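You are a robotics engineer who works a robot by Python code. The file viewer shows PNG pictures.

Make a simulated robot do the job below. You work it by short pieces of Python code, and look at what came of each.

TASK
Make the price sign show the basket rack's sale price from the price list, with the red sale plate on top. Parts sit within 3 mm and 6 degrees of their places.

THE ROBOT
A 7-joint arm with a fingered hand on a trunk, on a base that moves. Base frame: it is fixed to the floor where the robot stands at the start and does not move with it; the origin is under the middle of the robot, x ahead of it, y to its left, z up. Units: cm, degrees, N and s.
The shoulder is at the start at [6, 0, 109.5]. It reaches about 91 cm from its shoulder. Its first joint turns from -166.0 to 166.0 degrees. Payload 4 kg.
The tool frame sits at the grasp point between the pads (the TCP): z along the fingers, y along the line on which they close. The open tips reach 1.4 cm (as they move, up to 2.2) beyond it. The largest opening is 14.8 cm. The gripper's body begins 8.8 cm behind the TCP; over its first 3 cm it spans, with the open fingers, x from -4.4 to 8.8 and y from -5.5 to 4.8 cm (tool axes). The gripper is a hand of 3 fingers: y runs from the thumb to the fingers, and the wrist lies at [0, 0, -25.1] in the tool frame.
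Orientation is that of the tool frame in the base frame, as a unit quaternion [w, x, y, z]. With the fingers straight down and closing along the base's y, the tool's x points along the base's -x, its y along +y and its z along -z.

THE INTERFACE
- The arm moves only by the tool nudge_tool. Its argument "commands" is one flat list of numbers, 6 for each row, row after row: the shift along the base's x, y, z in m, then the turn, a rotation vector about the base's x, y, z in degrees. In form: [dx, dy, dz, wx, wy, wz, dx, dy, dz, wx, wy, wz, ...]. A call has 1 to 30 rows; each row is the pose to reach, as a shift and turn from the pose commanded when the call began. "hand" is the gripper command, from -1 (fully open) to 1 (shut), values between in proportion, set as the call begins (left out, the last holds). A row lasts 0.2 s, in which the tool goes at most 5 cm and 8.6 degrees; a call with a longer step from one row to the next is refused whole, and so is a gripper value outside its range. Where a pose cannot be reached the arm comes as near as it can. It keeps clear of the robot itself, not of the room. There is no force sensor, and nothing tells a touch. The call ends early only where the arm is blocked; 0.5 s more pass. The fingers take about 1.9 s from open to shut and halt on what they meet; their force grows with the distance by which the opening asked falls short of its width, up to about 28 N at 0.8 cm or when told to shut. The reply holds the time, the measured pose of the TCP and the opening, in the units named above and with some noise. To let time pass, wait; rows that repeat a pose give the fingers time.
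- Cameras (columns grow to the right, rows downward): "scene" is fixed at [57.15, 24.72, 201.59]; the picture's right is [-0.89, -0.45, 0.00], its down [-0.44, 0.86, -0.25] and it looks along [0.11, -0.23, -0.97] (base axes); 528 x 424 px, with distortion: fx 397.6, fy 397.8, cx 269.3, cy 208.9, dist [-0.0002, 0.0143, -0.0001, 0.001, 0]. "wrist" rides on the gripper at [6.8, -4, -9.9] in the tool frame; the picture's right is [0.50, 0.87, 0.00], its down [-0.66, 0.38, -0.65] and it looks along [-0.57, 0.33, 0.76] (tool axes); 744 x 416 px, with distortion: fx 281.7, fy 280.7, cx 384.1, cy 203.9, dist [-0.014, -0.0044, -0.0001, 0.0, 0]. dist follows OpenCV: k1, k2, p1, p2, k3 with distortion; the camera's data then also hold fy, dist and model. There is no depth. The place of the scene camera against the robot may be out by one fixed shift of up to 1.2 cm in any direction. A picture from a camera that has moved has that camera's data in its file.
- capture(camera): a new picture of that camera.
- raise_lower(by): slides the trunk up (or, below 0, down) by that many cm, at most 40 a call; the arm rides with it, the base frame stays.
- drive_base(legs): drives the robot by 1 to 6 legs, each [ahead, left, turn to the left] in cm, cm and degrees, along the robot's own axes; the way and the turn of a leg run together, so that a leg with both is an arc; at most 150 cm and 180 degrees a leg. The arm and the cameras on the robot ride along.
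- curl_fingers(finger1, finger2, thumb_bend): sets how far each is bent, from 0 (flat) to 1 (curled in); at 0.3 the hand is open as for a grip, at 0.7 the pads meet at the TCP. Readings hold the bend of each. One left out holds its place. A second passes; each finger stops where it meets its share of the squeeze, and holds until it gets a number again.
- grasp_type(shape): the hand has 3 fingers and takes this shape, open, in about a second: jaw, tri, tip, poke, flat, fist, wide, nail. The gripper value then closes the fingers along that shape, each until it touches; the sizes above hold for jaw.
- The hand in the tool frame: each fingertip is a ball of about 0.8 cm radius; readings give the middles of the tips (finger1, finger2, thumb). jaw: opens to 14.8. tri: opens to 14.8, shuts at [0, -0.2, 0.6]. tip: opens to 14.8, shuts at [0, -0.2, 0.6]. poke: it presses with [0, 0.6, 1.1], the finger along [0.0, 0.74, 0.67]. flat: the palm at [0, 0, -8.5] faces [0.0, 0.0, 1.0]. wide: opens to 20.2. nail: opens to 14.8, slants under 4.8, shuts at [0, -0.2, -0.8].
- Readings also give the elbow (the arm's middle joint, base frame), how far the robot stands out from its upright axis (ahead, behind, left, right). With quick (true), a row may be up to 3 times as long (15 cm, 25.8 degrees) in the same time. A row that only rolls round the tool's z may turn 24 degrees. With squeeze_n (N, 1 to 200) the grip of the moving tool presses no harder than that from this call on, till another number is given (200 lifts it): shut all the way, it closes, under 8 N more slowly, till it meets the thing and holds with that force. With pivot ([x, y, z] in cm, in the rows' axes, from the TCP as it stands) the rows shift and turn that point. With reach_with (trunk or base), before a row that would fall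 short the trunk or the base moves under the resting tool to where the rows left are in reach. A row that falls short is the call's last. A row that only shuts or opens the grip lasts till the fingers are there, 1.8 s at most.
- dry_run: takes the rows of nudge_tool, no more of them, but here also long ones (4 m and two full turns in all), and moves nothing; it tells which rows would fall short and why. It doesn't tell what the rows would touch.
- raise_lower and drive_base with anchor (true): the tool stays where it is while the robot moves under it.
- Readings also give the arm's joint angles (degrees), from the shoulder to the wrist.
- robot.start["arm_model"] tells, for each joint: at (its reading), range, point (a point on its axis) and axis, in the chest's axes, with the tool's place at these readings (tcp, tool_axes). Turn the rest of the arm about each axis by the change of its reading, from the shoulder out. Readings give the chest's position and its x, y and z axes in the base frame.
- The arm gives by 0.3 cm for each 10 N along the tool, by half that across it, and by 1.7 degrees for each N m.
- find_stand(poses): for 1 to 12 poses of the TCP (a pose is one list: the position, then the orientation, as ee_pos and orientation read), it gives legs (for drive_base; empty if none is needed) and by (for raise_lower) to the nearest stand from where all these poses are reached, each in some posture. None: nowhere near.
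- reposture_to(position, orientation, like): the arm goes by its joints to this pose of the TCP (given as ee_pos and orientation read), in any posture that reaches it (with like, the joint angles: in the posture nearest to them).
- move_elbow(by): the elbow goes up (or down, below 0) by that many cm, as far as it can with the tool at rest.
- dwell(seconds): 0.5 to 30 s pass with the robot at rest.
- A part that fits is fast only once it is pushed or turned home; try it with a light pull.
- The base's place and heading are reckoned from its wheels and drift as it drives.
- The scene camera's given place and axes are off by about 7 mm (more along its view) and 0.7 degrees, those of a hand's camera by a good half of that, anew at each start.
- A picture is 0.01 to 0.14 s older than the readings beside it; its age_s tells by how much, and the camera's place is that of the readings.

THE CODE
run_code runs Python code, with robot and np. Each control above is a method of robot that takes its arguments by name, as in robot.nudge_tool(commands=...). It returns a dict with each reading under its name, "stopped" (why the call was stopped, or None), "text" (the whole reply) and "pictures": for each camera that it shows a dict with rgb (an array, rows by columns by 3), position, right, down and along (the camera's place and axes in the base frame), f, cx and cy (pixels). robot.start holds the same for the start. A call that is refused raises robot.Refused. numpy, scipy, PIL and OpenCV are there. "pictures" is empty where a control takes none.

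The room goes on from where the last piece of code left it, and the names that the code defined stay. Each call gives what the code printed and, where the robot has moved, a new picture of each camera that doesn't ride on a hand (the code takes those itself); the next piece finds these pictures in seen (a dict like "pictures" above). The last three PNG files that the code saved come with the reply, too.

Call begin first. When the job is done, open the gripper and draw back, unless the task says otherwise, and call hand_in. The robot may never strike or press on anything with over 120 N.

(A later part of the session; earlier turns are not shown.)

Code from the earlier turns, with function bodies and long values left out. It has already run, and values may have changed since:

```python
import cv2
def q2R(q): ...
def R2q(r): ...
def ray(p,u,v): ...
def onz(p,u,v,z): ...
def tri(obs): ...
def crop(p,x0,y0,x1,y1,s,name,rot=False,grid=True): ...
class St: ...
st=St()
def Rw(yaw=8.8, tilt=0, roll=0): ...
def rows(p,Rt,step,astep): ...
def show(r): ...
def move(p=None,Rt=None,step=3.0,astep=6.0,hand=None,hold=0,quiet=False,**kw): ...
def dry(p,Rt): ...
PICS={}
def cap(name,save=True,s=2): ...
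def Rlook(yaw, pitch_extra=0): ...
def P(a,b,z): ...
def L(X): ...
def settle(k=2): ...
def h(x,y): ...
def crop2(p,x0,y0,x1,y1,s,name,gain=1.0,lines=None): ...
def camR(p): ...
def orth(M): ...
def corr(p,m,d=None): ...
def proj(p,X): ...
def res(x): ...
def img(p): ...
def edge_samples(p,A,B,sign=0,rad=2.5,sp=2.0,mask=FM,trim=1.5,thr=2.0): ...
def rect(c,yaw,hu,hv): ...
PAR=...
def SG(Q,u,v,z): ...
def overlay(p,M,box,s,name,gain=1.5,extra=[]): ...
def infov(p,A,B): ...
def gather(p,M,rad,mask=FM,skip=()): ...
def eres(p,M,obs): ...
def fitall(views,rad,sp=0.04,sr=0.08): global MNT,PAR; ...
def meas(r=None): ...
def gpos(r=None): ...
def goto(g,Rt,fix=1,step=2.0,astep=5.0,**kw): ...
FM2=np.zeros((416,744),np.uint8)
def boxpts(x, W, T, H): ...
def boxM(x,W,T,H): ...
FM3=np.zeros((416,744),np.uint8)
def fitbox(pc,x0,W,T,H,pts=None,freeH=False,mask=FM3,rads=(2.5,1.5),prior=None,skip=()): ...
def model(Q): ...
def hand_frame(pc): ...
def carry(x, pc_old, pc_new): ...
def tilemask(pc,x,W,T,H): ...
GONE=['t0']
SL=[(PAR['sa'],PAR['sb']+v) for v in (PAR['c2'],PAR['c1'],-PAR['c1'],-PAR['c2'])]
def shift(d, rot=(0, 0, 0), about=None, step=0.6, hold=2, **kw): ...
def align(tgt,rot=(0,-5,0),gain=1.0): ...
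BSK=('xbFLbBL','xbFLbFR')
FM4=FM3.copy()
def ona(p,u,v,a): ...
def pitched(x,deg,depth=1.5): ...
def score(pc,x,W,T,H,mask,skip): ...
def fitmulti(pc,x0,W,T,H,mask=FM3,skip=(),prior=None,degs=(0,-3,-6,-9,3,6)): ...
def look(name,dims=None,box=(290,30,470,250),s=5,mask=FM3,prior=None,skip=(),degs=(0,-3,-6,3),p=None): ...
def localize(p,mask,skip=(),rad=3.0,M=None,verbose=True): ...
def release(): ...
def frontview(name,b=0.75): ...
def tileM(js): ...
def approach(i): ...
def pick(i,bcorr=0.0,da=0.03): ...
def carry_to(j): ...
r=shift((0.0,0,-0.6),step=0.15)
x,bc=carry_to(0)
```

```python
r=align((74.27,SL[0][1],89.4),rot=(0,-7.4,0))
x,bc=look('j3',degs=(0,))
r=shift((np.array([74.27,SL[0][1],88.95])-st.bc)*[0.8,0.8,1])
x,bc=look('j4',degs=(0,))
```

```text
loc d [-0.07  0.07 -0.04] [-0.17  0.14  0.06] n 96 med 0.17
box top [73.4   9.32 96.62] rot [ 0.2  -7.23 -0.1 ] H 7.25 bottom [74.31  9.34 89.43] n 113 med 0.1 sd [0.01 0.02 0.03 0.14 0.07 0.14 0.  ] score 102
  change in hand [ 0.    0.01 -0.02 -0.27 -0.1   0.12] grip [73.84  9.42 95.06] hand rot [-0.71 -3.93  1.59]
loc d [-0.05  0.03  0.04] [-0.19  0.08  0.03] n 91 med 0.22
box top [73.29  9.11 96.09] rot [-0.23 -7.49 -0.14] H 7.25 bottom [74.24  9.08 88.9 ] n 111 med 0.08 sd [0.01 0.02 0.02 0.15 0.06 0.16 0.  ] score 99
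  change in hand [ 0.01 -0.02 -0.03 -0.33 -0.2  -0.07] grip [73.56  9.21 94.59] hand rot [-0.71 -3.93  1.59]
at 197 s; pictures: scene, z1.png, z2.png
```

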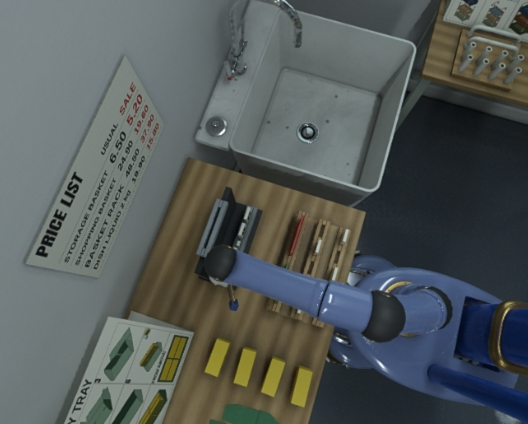

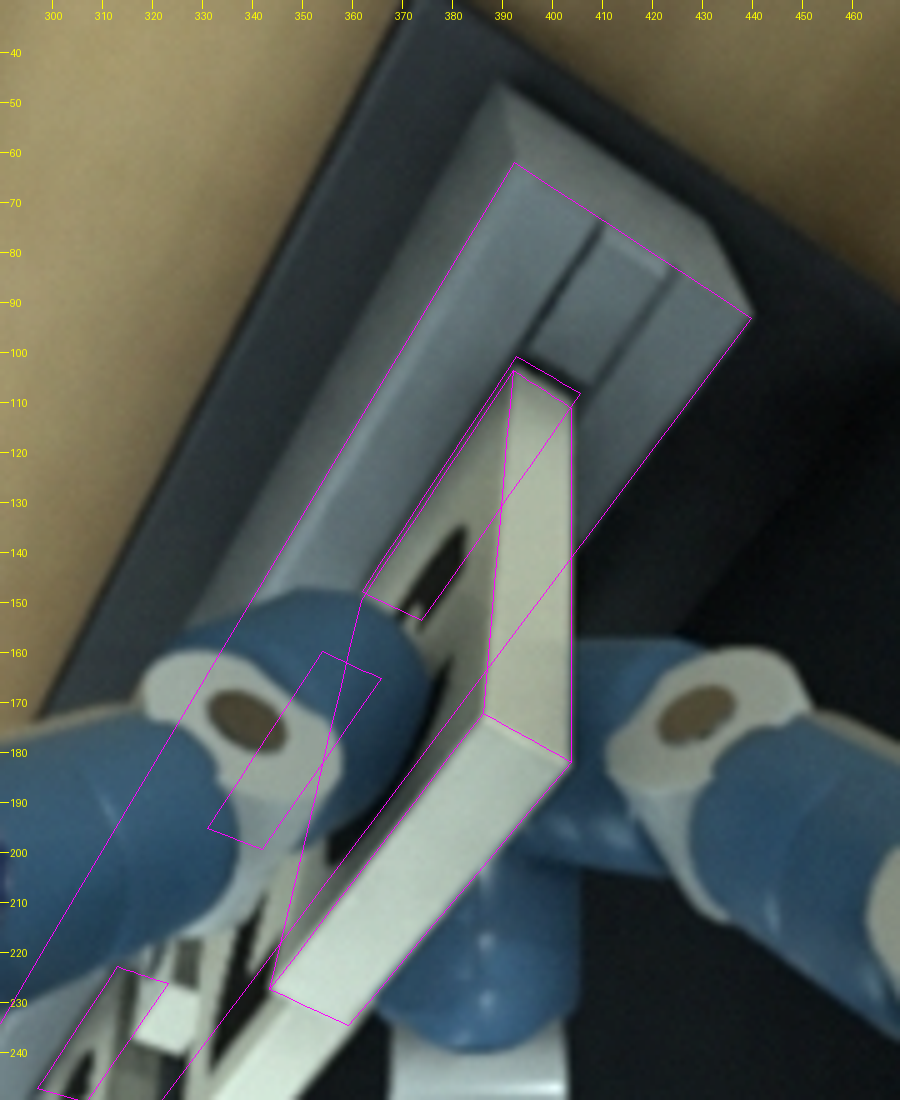

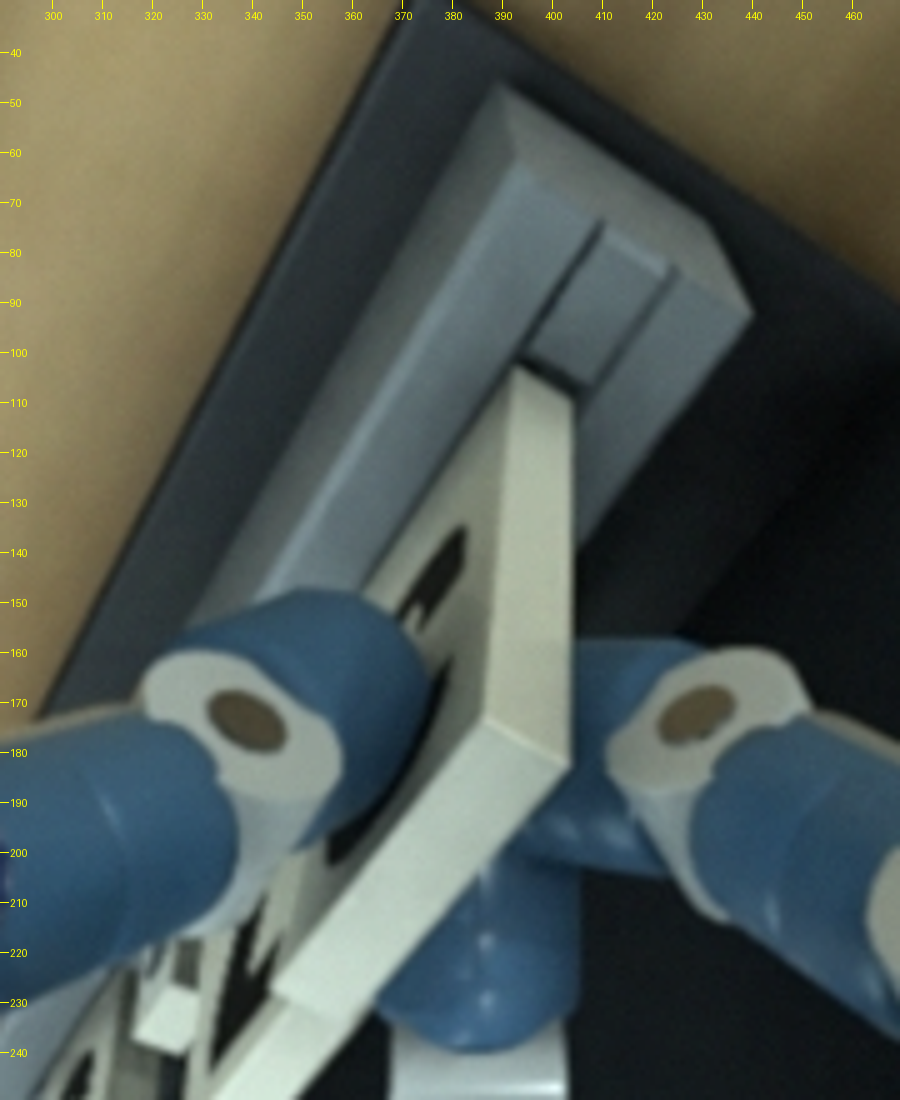

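```python
r=shift((0.04,0.05,-0.6),step=0.2); show(r)
x,bc=look('j5',degs=(0,),mask=FM4,skip=BSK)
if bc[2]<88.5:
    r=shift((0.22,0,-0.35),(0,-2.0,0),gpos(),step=0.15,hold=0)
    r=shift((0.33,0,-0.3),(0,-2.5,0),gpos(),step=0.15); show(r)
    x,bc=look('j6',degs=(0,3,6,9,12),mask=FM4,skip=BSK)
```

```text
pos [71.72 20.53 94.53] err [ 0.15 -0.01 -0.06] rerr [ 0.12 -0.11 -0.14] open 0.81 stop None t 198.4
loc d [-0.06  0.1  -0.04] [-0.28  0.08  0.05] n 83 med 0.23
box top [73.28  9.13 95.38] rot [-0.35 -8.65  0.13] H 7.25 bottom [74.37  9.09 88.22] n 81 med 0.12 sd [0.02 0.03 0.04 0.36 0.26 0.18 0.  ] score 74
  change in hand [-0.02 -0.01 -0.04 -0.05 -1.08  0.28] grip [73.66  9.3  93.9 ] hand rot [-0.71 -3.93  1.68]
pos [72.38 20.64 94.  ] err [0.31 0.03 0.03] rerr [-0.17 -0.02 -0.02] open 0.75 stop None t 200.6
loc d [ 0.08 -0.07  0.06] [ 0.14 -0.15  0.16] n 56 med 0.14
box top [74.05  8.98 94.9 ] rot [ 0.46 -3.08  0.02] H 7.25 bottom [74.44  9.04 87.66] n 91 med 0.06 sd [0.02 0.03 0.03 0.33 0.32 0.21 0.  ] score 84
  change in hand [ 0.31 -0.04  0.06  0.69 10.22 -0.29] grip [74.38  9.3  93.35] hand rot [-1.05 -8.3   1.78]
at 201 s; pictures: scene, z1.png, z2.png
```

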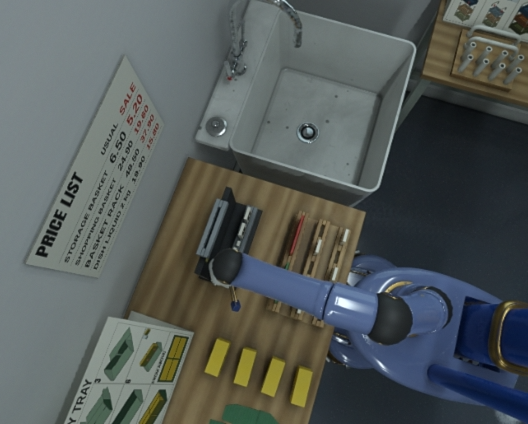

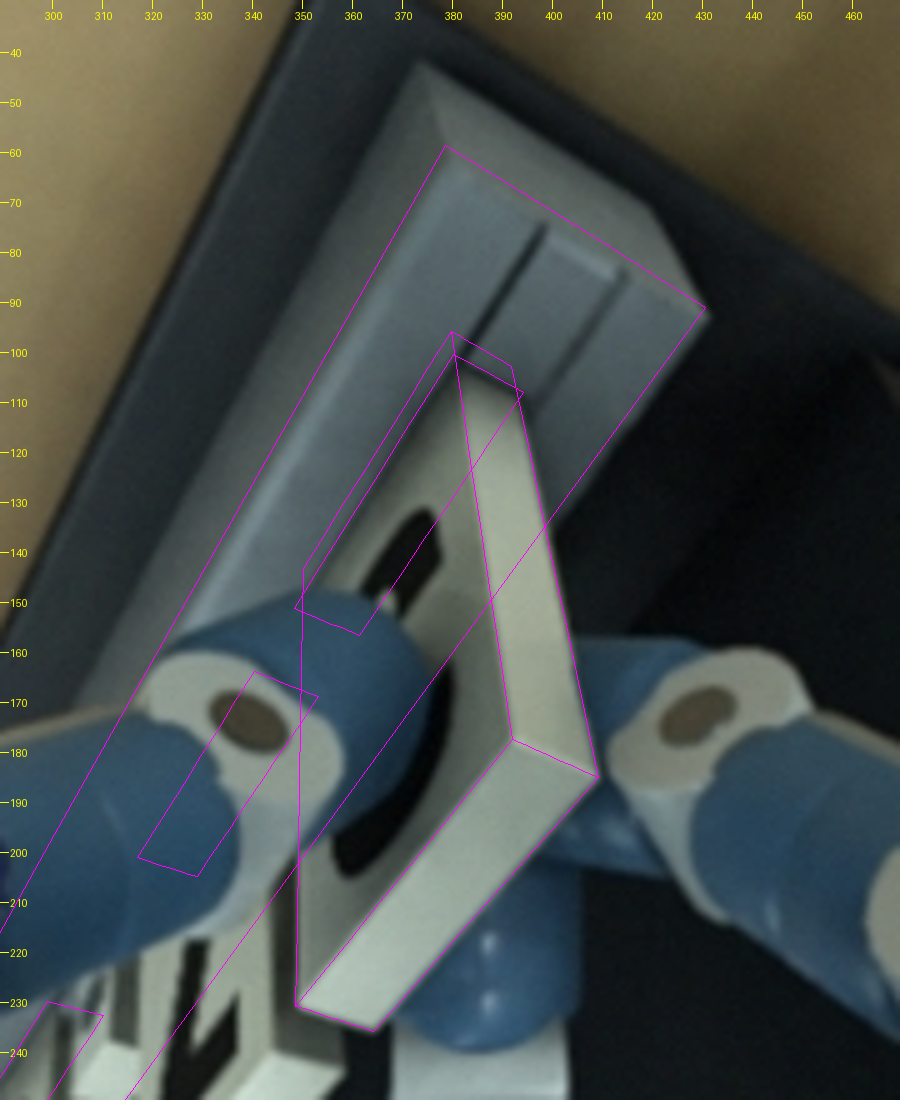

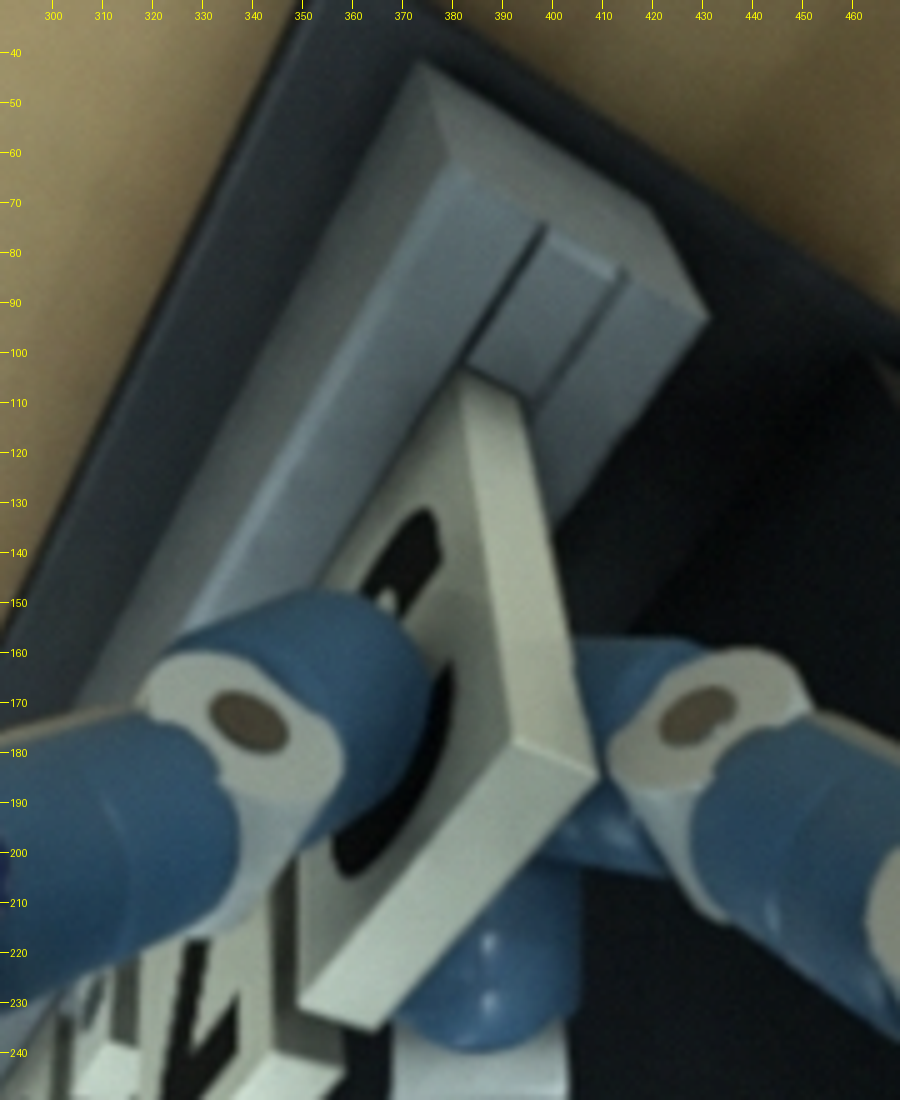

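```python
r=shift((0.16,0.0,-0.3),(0,-0.8,0),gpos(),step=0.15,hold=0)
r=shift((0.0,0,-0.55),step=0.15); show(r)
x,bc=look('j7',degs=(0,3),mask=FM4,skip=BSK)
if x[2]<94.62:
    release(); GONE.append('slot0')
    p,pc=frontview('v2')
    overlay(pc,tileM([0,1,2,3]),(250,100,540,280),5,'z1.png',1.5)
    crop(p,240,90,540,350,4,'z2.png',rot=True)
```

```text
pos [72.39 20.8  93.52] err [0.17 0.16 0.4 ] rerr [-0.14 -0.11  0.15] open 0.81 stop None t 202.8
loc d [ 0.05 -0.02  0.04] [-0.01  0.01  0.2 ] n 36 med 0.12
box top [74.32  9.15 94.46] rot [ 0.   -0.5  -0.01] H 7.25 bottom [74.38  9.16 87.21] n 92 med 0.13 sd [0.02 0.03 0.03 0.32 0.37 0.24 0.  ] score 85
  change in hand [ 0.17  0.01  0.1  -0.31  3.32 -0.08] grip [74.42  9.46 92.86] hand rot [-1.03 -9.19  1.94]
grip [ 69.89   9.45 102.89] want [ 70.     9.22 103.  ] rerr [ 0.31 -0.15  0.24] off [-0.35  0.06 -0.12] open 3.29 
pos [ 62.43  10.35 103.95] err [ 0.29 -0.03 -0.05] rerr [ 0.21 -0.02  0.29] open 14.8 stop None t 211.3
loc d [ 0.07 -0.05  0.02] [-0.01 -0.16  0.02] n 272 med 0.15
at 211 s; pictures: scene, z1.png, z2.png
```

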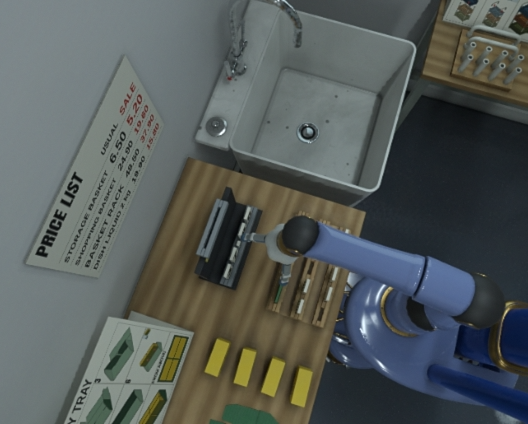

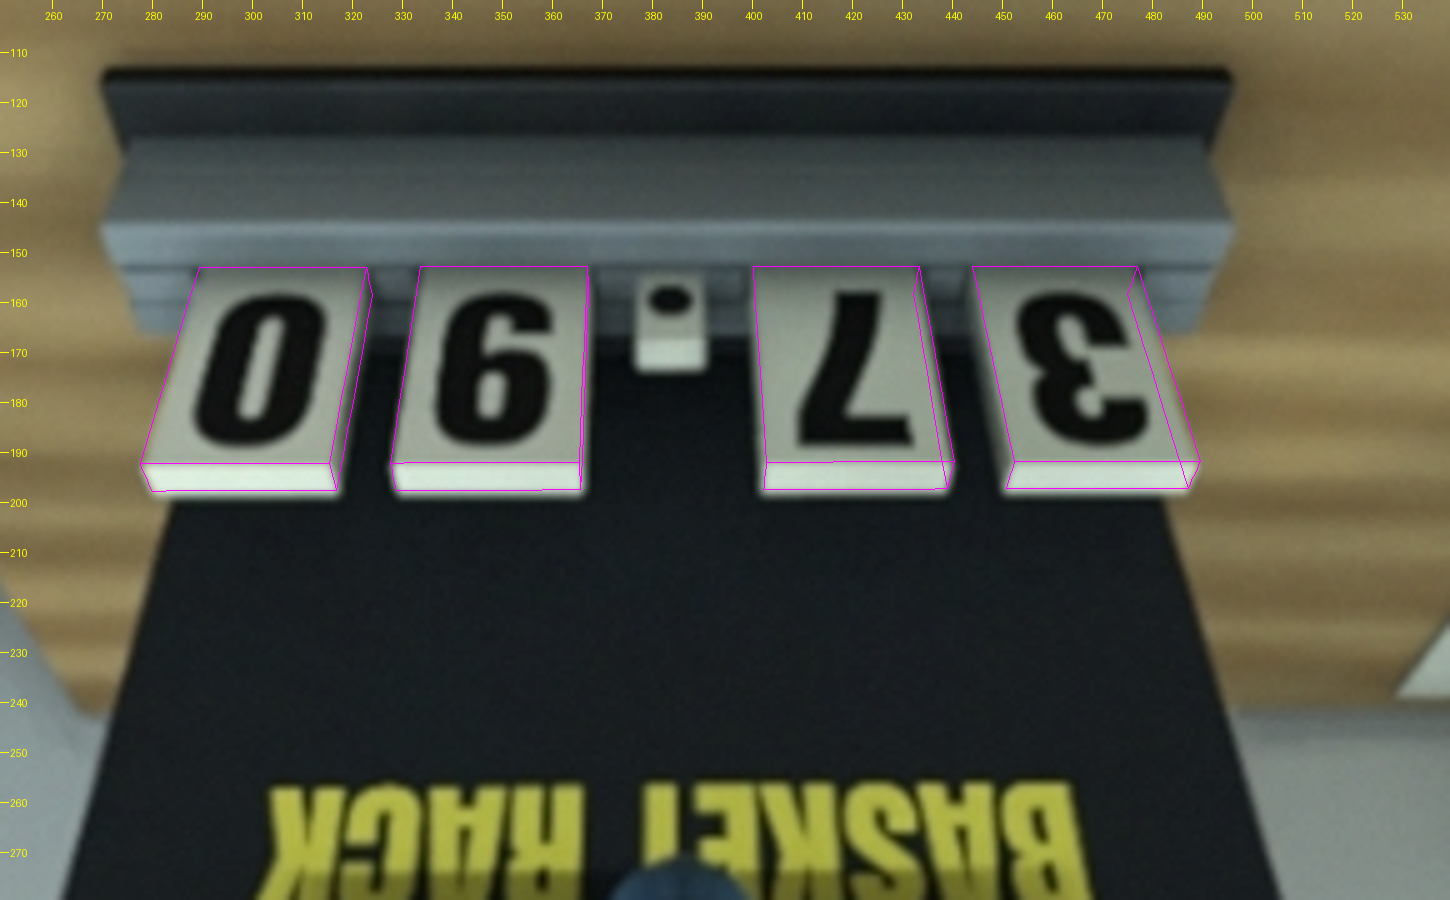

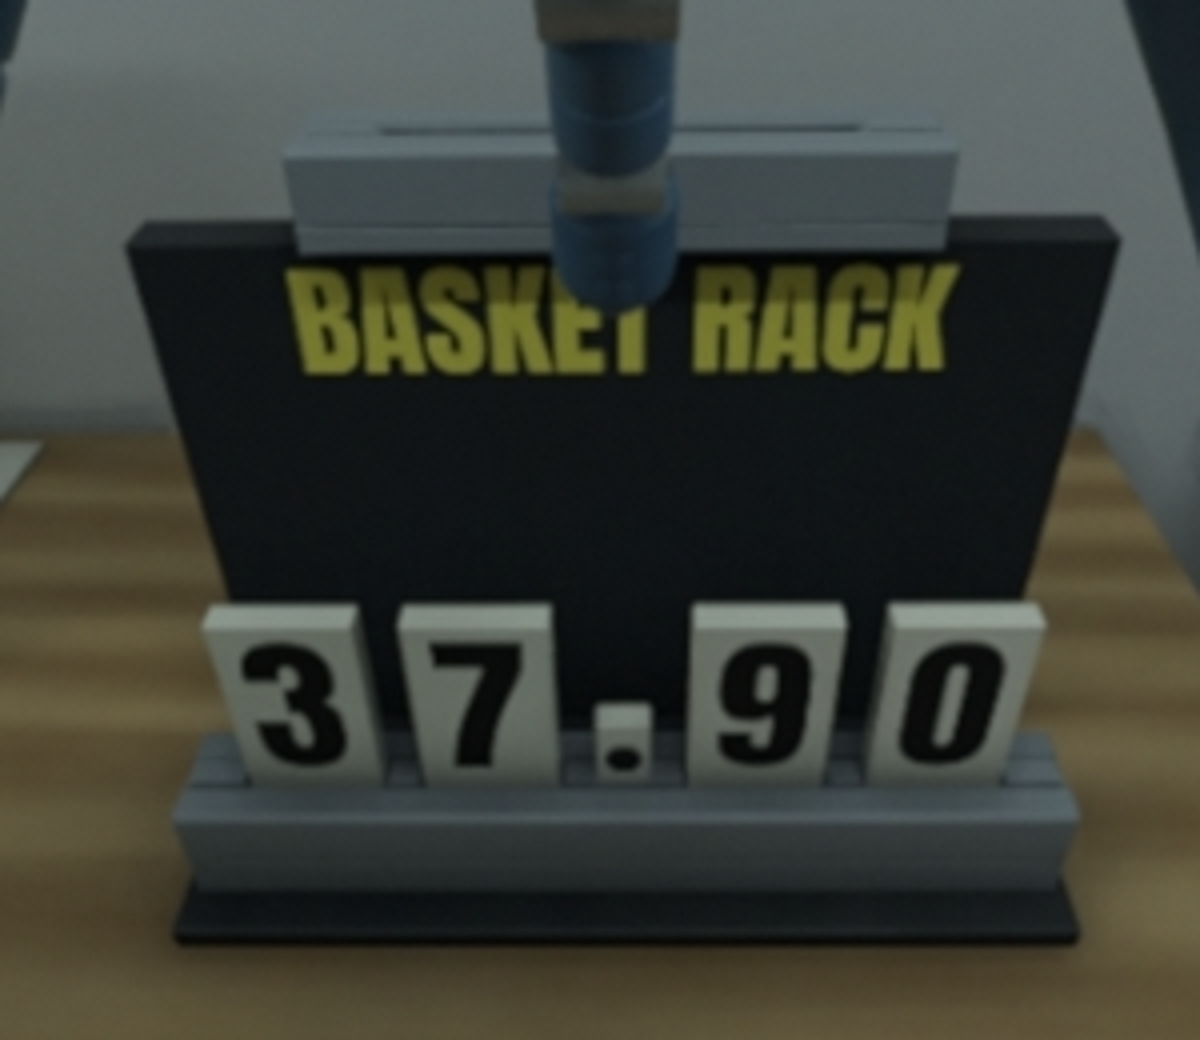

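```python
R0=Rw(8.8,2)
r=goto((59.4,-6.03,105),R0,fix=0,step=2.5,hand=0.45)
r=robot.raise_lower(by=19,anchor=True); st.last=r; show(r); print(r['trunk travel left (down, up)'],r['joint angles'])
for a,b,z,t in [(59.7,-6,94.5,2),(80.8,0.75,111,0),(80.8,0.75,110,-3),(80.8,0.75,107,-4)]:
    print(a,b,z,t,end=' '); dry(P(a,b,z),Rw(8.8,t))
r=goto((59.35,-6.03,97.6),R0,fix=1,step=1.5)
p=cap('k1',save=False); pc,d=localize(p,FM2,skip=tuple(GONE))
overlay(pc,{k:v for k,v in model(PAR).items() if infov(pc,v[0],v[1]) and not k.startswith(tuple(GONE))},(0,0,744,416),2,'z3.png',1.3)
```

```text
grip [ 59.28  -6.02 104.97] want [ 59.4   -6.03 105.  ] rerr [-0.    0.21 -0.2 ] off [-0.35  0.06 -0.12] open 4.2 
pos [ 59.86   3.19 105.57] err [ 0.21 -0.    0.07] rerr [-0.13  0.26 -0.16] open 4.12 stop None t 217.8
[-59.0, 0.0] [-20.0, 14.7, -36.6, 115.8, 11.9, 51.2, -23.0]
59.7 -6 94.5 2 every row is in reach
fingertips at the last pose, as now bent (base frame): [[61.1, 5.8, 94.0], [61.9, 1.1, 94.1], [57.3, 2.8, 93.8]]
80.8 0.75 111 0 every row is in reach
fingertips at the last pose, as now bent (base frame): [[80.9, 15.7, 110.4], [81.7, 11.0, 110.5], [77.1, 12.7, 110.4]]
80.8 0.75 110 -3 every row is in reach
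fingertips at the last pose, as now bent (base frame): [[80.9, 15.7, 109.4], [81.7, 10.9, 109.5], [77.0, 12.7, 109.6]]
80.8 0.75 107 -4 every row is in reach
fingertips at the last pose, as now bent (base frame): [[80.9, 15.7, 106.3], [81.6, 10.9, 106.4], [77.0, 12.7, 106.6]]
grip [59.22 -6.1  97.68] want [59.35 -6.03 97.6 ] rerr [ 0.28 -0.34  0.05] off [-0.25  0.02  0.12] open 4.12 
loc d [ 0.07 -0.05  0.01] [-0.02 -0.11 -0.02] n 164 med 0.15
at 220 s; pictures: scene, z3.png
```

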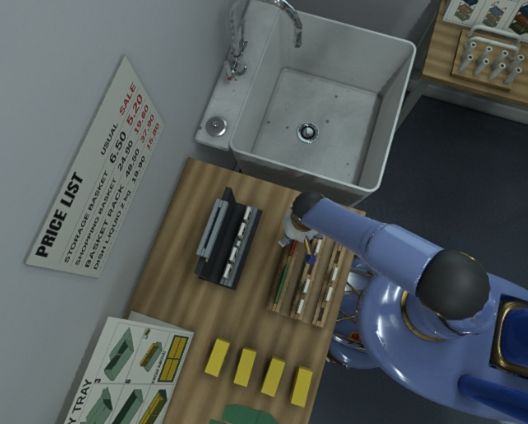

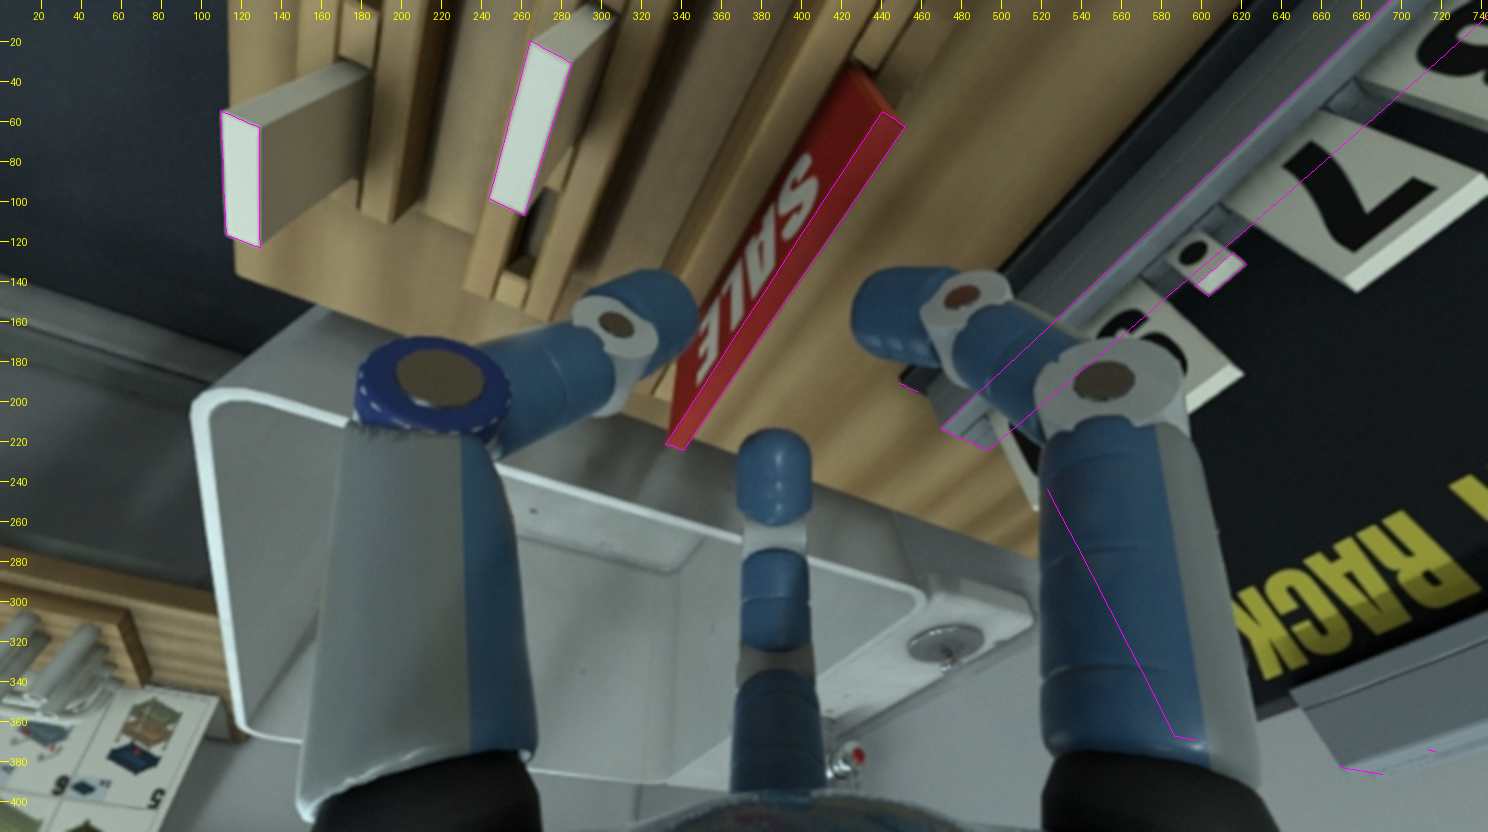

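```python
r=goto((59.30,-6.0,94.1),R0,step=1.0)
p=cap('k2',save=False); pc,d=localize(p,FM2,skip=tuple(GONE))
r=move(hand=0.7,hold=1,quiet=True,squeeze_n=12)
r=move(hand=1.0,hold=4,squeeze_n=12,quiet=True)
print(r['fingertips'],r['opening'],gpos())
GONE.append('plR')
p=cap('k3',save=False); pc3,d=localize(p,FM2,skip=tuple(GONE))
x3,bc=fitbox(pc3,[59.31,-6.03,95.63,0,-1,0],11.0,0.6,5.8,mask=FM3,skip=BSK,rads=(4,2.5,1.5)); st.box=(x3,pc3)
overlay(pc3,boxM(x3,11,0.6,5.8),(300,10,500,290),5,'z3.png',1.6)
r=shift((0.03,0,1.8),step=0.4,hold=0)
r=shift((0,0,2.7),step=0.8); print(r['fingertips'],r['opening'])
p=cap('k4',save=False); crop2(p,300,10,500,290,5,'z2.png',1.6)
```

```text
grip [59.18 -6.   94.01] want [59.3 -6.  94.1] rerr [-0.01  0.21 -0.04] off [-0.29  0.12 -0.07] open 4.12 
loc d [-0.02  0.06  0.  ] [ 0.02 -0.03 -0.09] n 182 med 0.17
[[0.64, 0.54, 0.44], [-0.61, 0.51, 0.63], [0.06, -1.08, 0.57]] 0.38 [59.17 -5.99 94.  ]
loc d [-0.01  0.07  0.01] [ 0.01 -0.01 -0.1 ] n 159 med 0.19
box top [59.22 -6.02 95.63] rot [-0.31 -2.37 -0.14] H 5.8 bottom [59.46 -6.06 89.84] n 98 med 0.08 sd [0.01 0.01 0.02 0.14 0.27 0.09 0.  ]
[[0.42, 0.54, 0.44], [-0.56, 0.58, 0.52], [0.03, -1.25, 0.65]] 0.36
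at 228 s; pictures: scene, z3.png, z2.png
```

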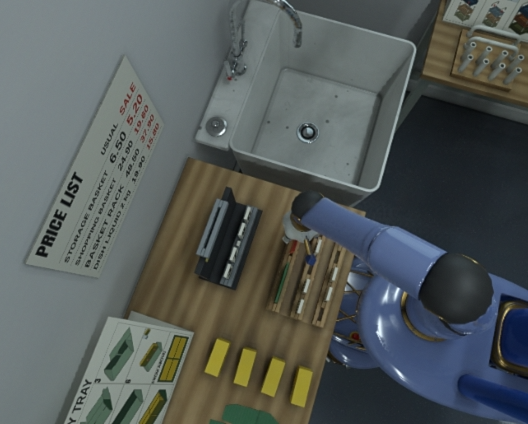

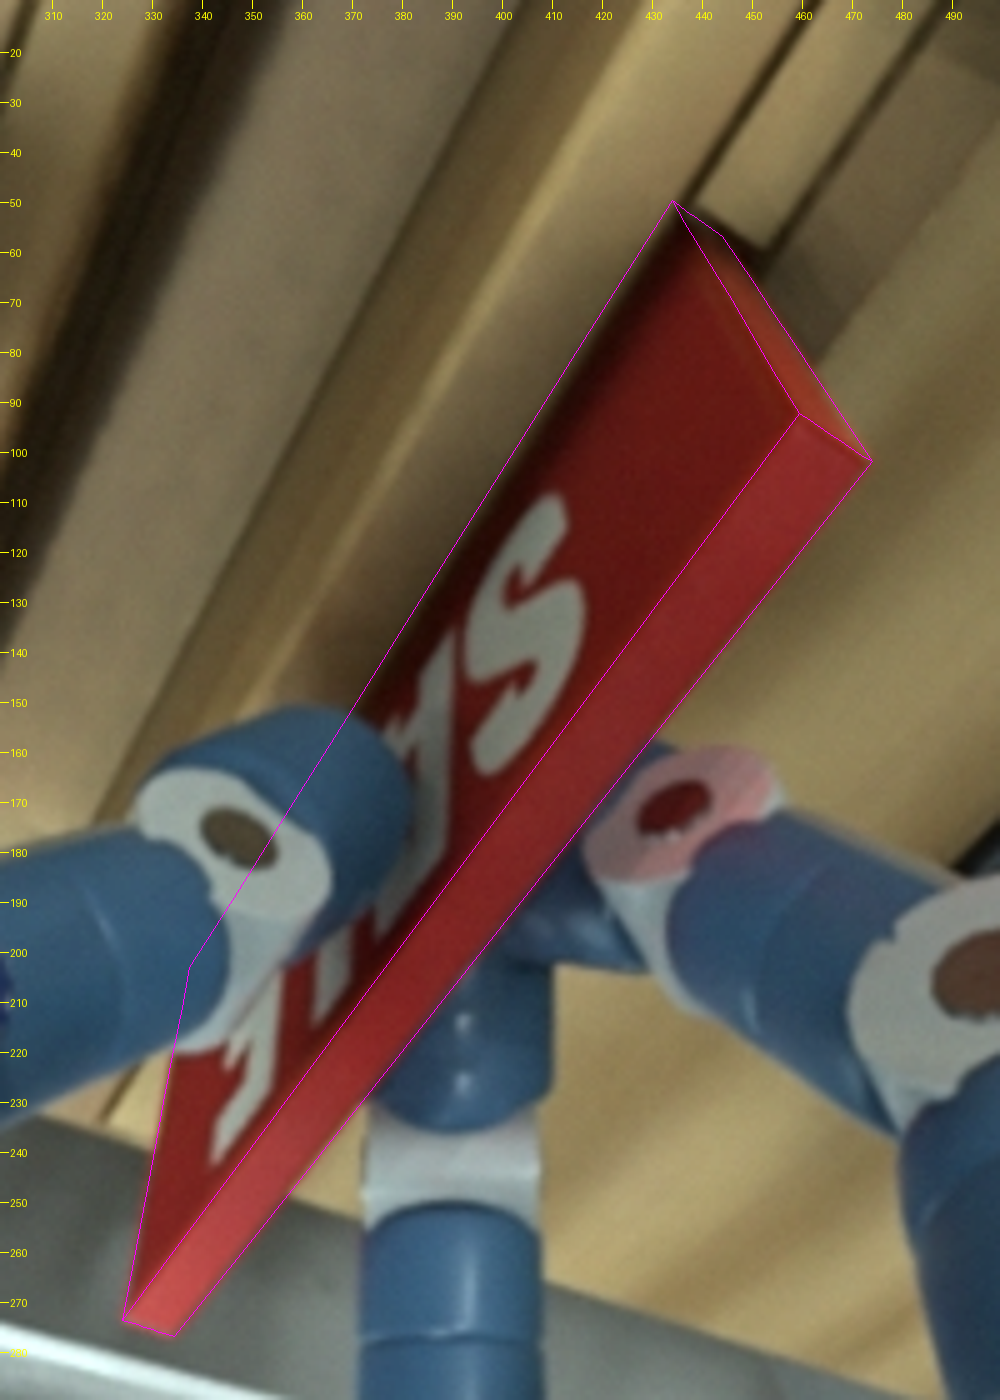

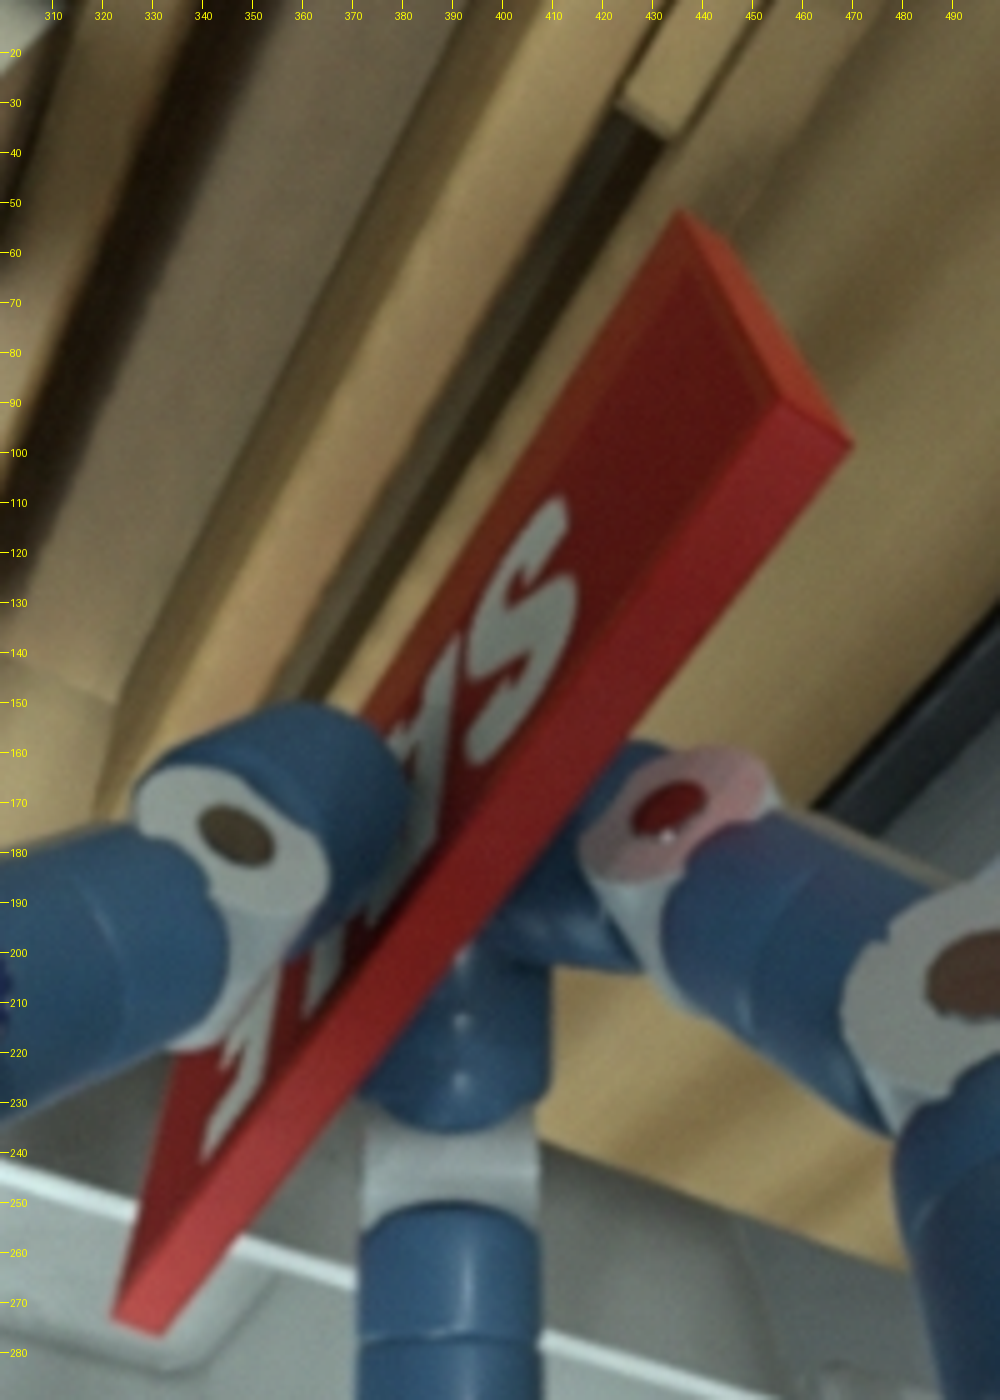

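```python
pc,d=localize(PICS['k4'],FM2,skip=tuple(GONE))
FM5=np.zeros((416,744),np.uint8)
cv2.fillPoly(FM5,[np.array([(356,146),(372,148),(384,162),(384,178),(372,196),(350,210),(338,224),(300,225),(300,160)],np.int32)],1)
x0=carry(x3,pc3,pc)
pts=dict(tFL=(455,89),tBL=(470.3,98),tFR=(321.3,273),tBR=(332,277),bFL=(435.3,51),bBL=(445.3,57.5))
x,bc=fitbox(pc,x0,11,0.6,6.0,pts,freeH=True,mask=FM5)
x,bc=fitbox(pc,x0,11,0.6,6.0,pts,mask=FM5)
st.box=(x,pc)
PD=(11,0.6,6.0); PB=(300,10,500,290)
R0=Rw(8.8,0)
r=goto((60,-6,112),R0,fix=0,step=2)
r=goto((79.9,0.76,112),R0,fix=0,step=2)
r=goto((79.9,0.76,110.5),R0,fix=0,step=1)
GONE+=['rail','dot','base']
x,bc=look('k5',dims=PD,box=PB,mask=FM5)
print(PAR['sa']+PAR['hu'],PAR['sb'],PAR['hz'],st.last['fingertips'],st.last['joint angles'])
```

```text
loc d [ 0.06  0.01 -0.07] [-0.08 -0.04  0.01] n 140 med 0.16
box top [ 59.05  -6.02 100.12] rot [-1.21 -5.69 -0.19] H 6.26 bottom [59.67 -6.15 93.9 ] n 106 med 0.06 sd [0.01 0.01 0.02 0.13 0.27 0.08 0.16]
box top [ 59.04  -6.02 100.13] rot [-1.04 -5.27 -0.09] H 6.0 bottom [59.59 -6.13 94.16] n 107 med 0.1 sd [0.01 0.01 0.02 0.08 0.07 0.05 0.  ]
grip [ 59.98  -5.95 111.96] want [ 60  -6 112] rerr [-0.32 -0.02  0.44] off [-0.29  0.12 -0.07] open 0.38 
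grip [ 79.65   0.85 111.96] want [ 79.9    0.76 112.  ] rerr [-0.42  0.21  0.37] off [-0.29  0.12 -0.07] open 0.38 
grip [ 79.78   0.83 110.47] want [ 79.9    0.76 110.5 ] rerr [-0.32 -0.02  0.44] off [-0.29  0.12 -0.07] open 0.38 
loc d [ 0.   -0.04 -0.14] [-0.01 -0.07 -0.04] n 47 med 0.24
box top [ 79.66   0.72 111.93] rot [-1.5  -3.7   0.23] H 6.0 bottom [ 80.04   0.56 105.95] n 102 med 0.18 sd [0.01 0.01 0.03 0.09 0.09 0.06 0.  ] score 83
  change in hand [-0.01  0.01 -0.05 -0.16 -0.39 -0.09] grip [ 79.78   0.83 110.47] hand rot [-0.32  0.02  0.44]
80.28986407686854 0.7617071696465862 104.07532372356458 [[0.42, 0.54, 0.44], [-0.56, 0.58, 0.52], [0.03, -1.25, 0.65]] [-12.1, 47.4, -30.0, 52.6, 21.4, 84.5, -11.8]
at 233 s; pictures: scene, z1.png, z2.png
```

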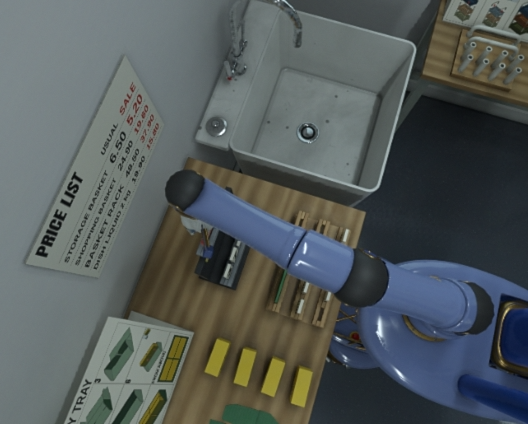

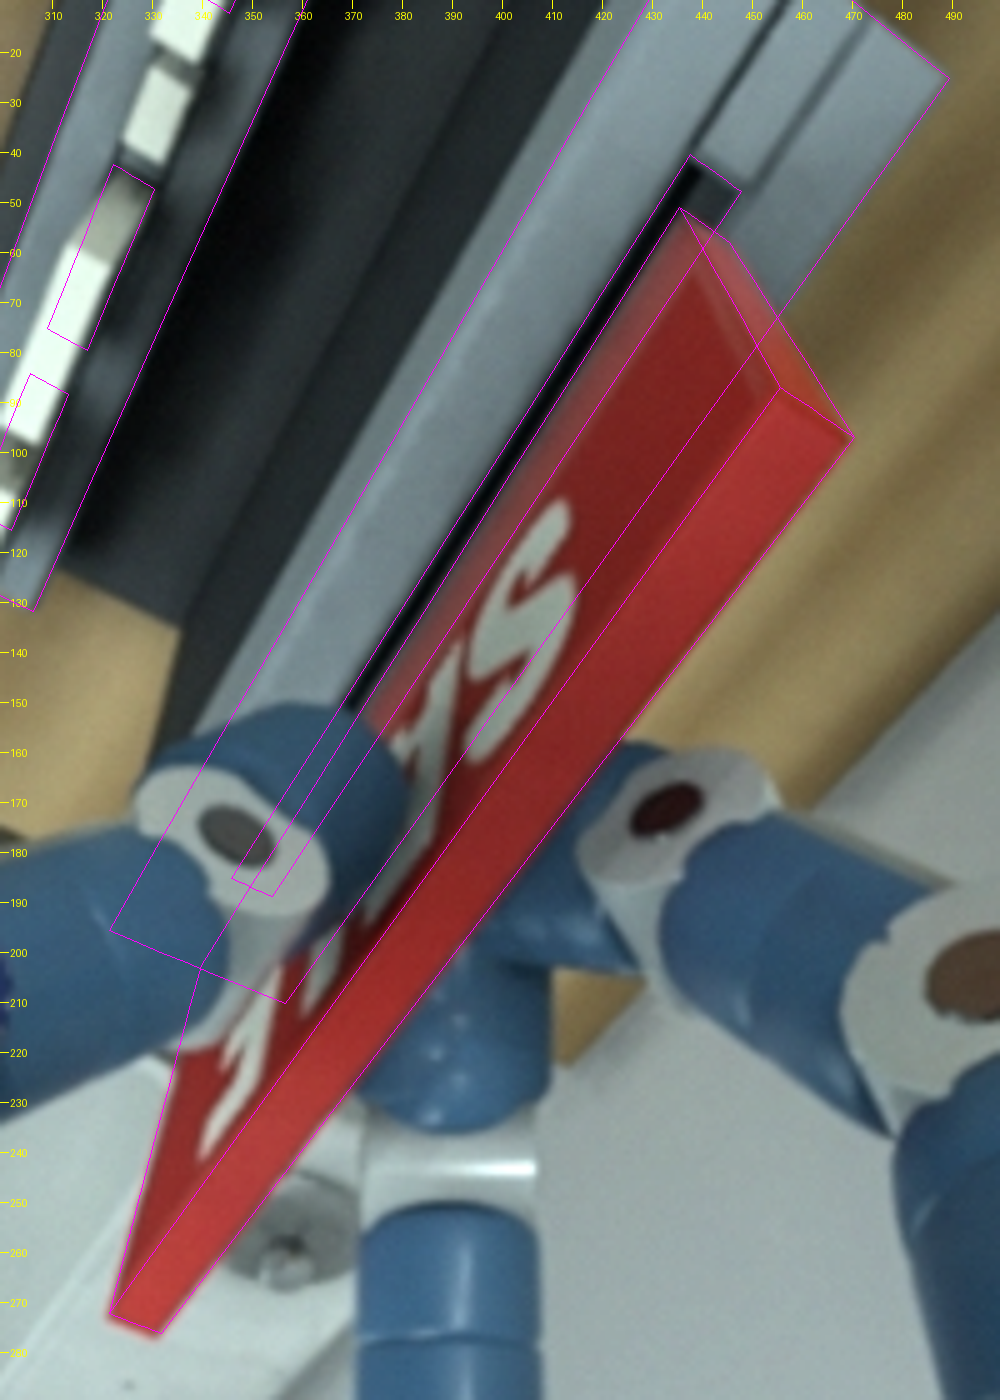

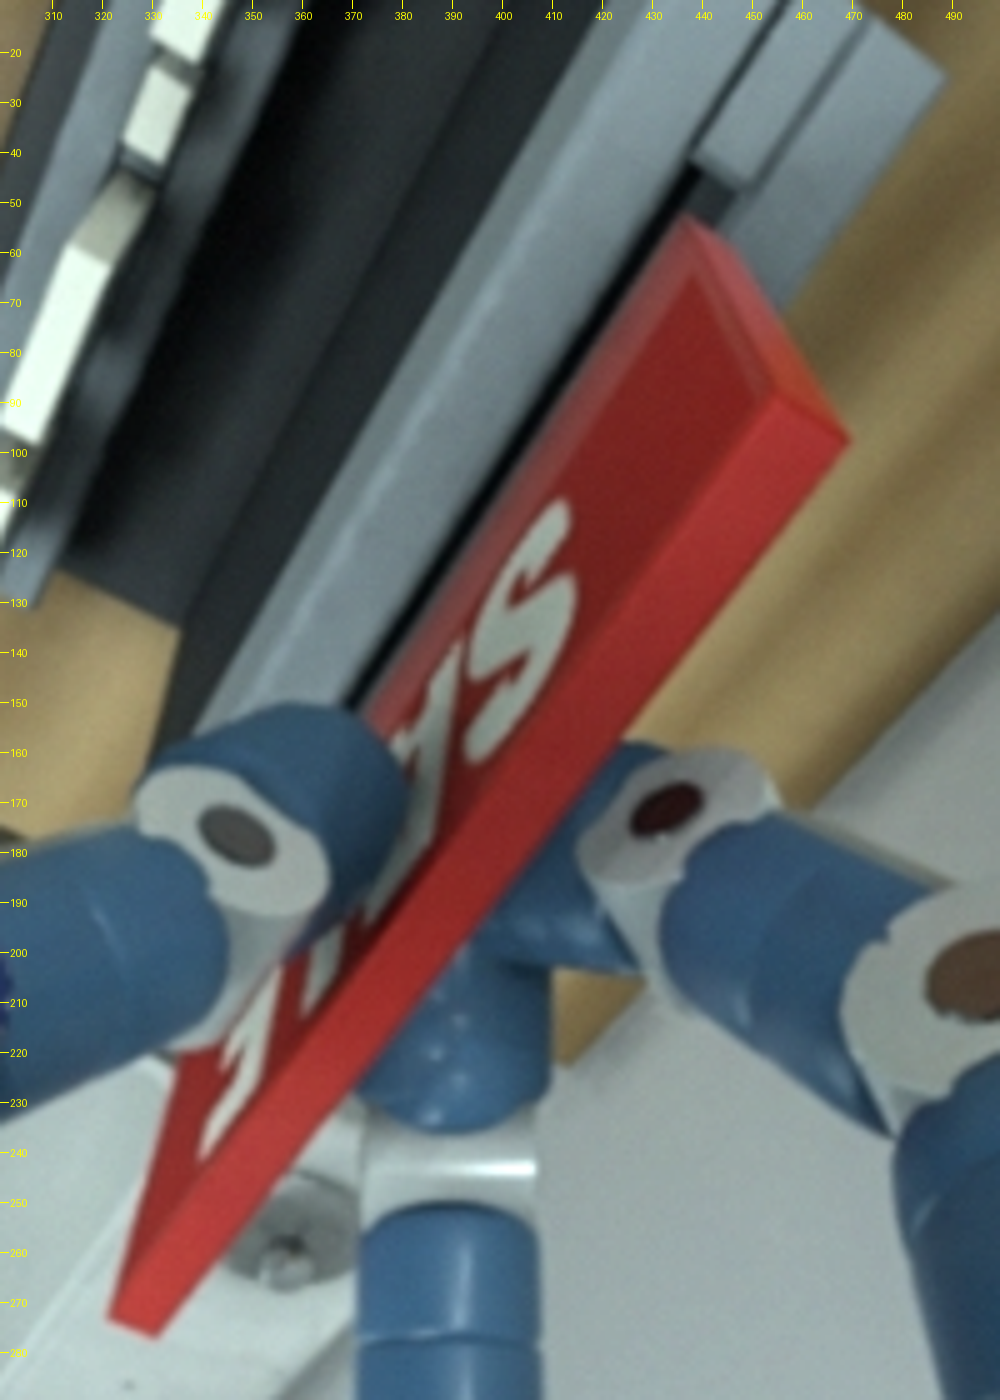

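```python
pc=st.box[1]
pts=dict(tFL=(454.3,88.7),tBL=(469.5,97.5),tFR=(320.7,273),tBR=(331,277.3),bFL=(436,51.7),bBL=(445.7,58.3))
x,bc=fitbox(pc,st.box[0][:6],11,0.6,6.0,pts,freeH=True,mask=FM5,rads=(1.5,))
x,bc=fitbox(pc,st.box[0][:6],11,0.6,6.0,pts,mask=FM5,rads=(1.5,))
st.box=(x,pc); st.bc=bc
TS=(PAR['sa']+PAR['hu'],PAR['sb'])
r=align((TS[0],TS[1],104.9),rot=(-0.3,-2,0))
x,bc=look('k6',dims=PD,box=PB,mask=FM5,degs=(0,-1,1))
```

```text
box top [ 79.64   0.71 111.96] rot [-1.93 -5.07  0.05] H 6.86 bottom [ 80.25   0.48 105.13] n 103 med 0.12 sd [0.01 0.01 0.02 0.12 0.23 0.07 0.17]
box top [ 79.65   0.72 111.94] rot [-1.44 -3.75  0.26] H 6.0 bottom [ 80.04   0.57 105.96] n 104 med 0.2 sd [0.01 0.01 0.03 0.09 0.09 0.06 0.  ]
loc d [-0.06 -0.02 -0.  ] [ 0.   -0.06 -0.01] n 45 med 0.2
box top [ 80.02   0.8  111.06] rot [-0.2  -2.56 -0.24] H 6.0 bottom [ 80.29   0.78 105.07] n 101 med 0.12 sd [0.01 0.01 0.03 0.09 0.08 0.05 0.  ] score 89
  change in hand [-0.01 -0.    0.01 -0.16 -0.49 -0.02] grip [ 80.09   0.95 109.42] hand rot [ 1.11  1.7  -0.04]
at 234 s; pictures: scene, z1.png, z2.png
```

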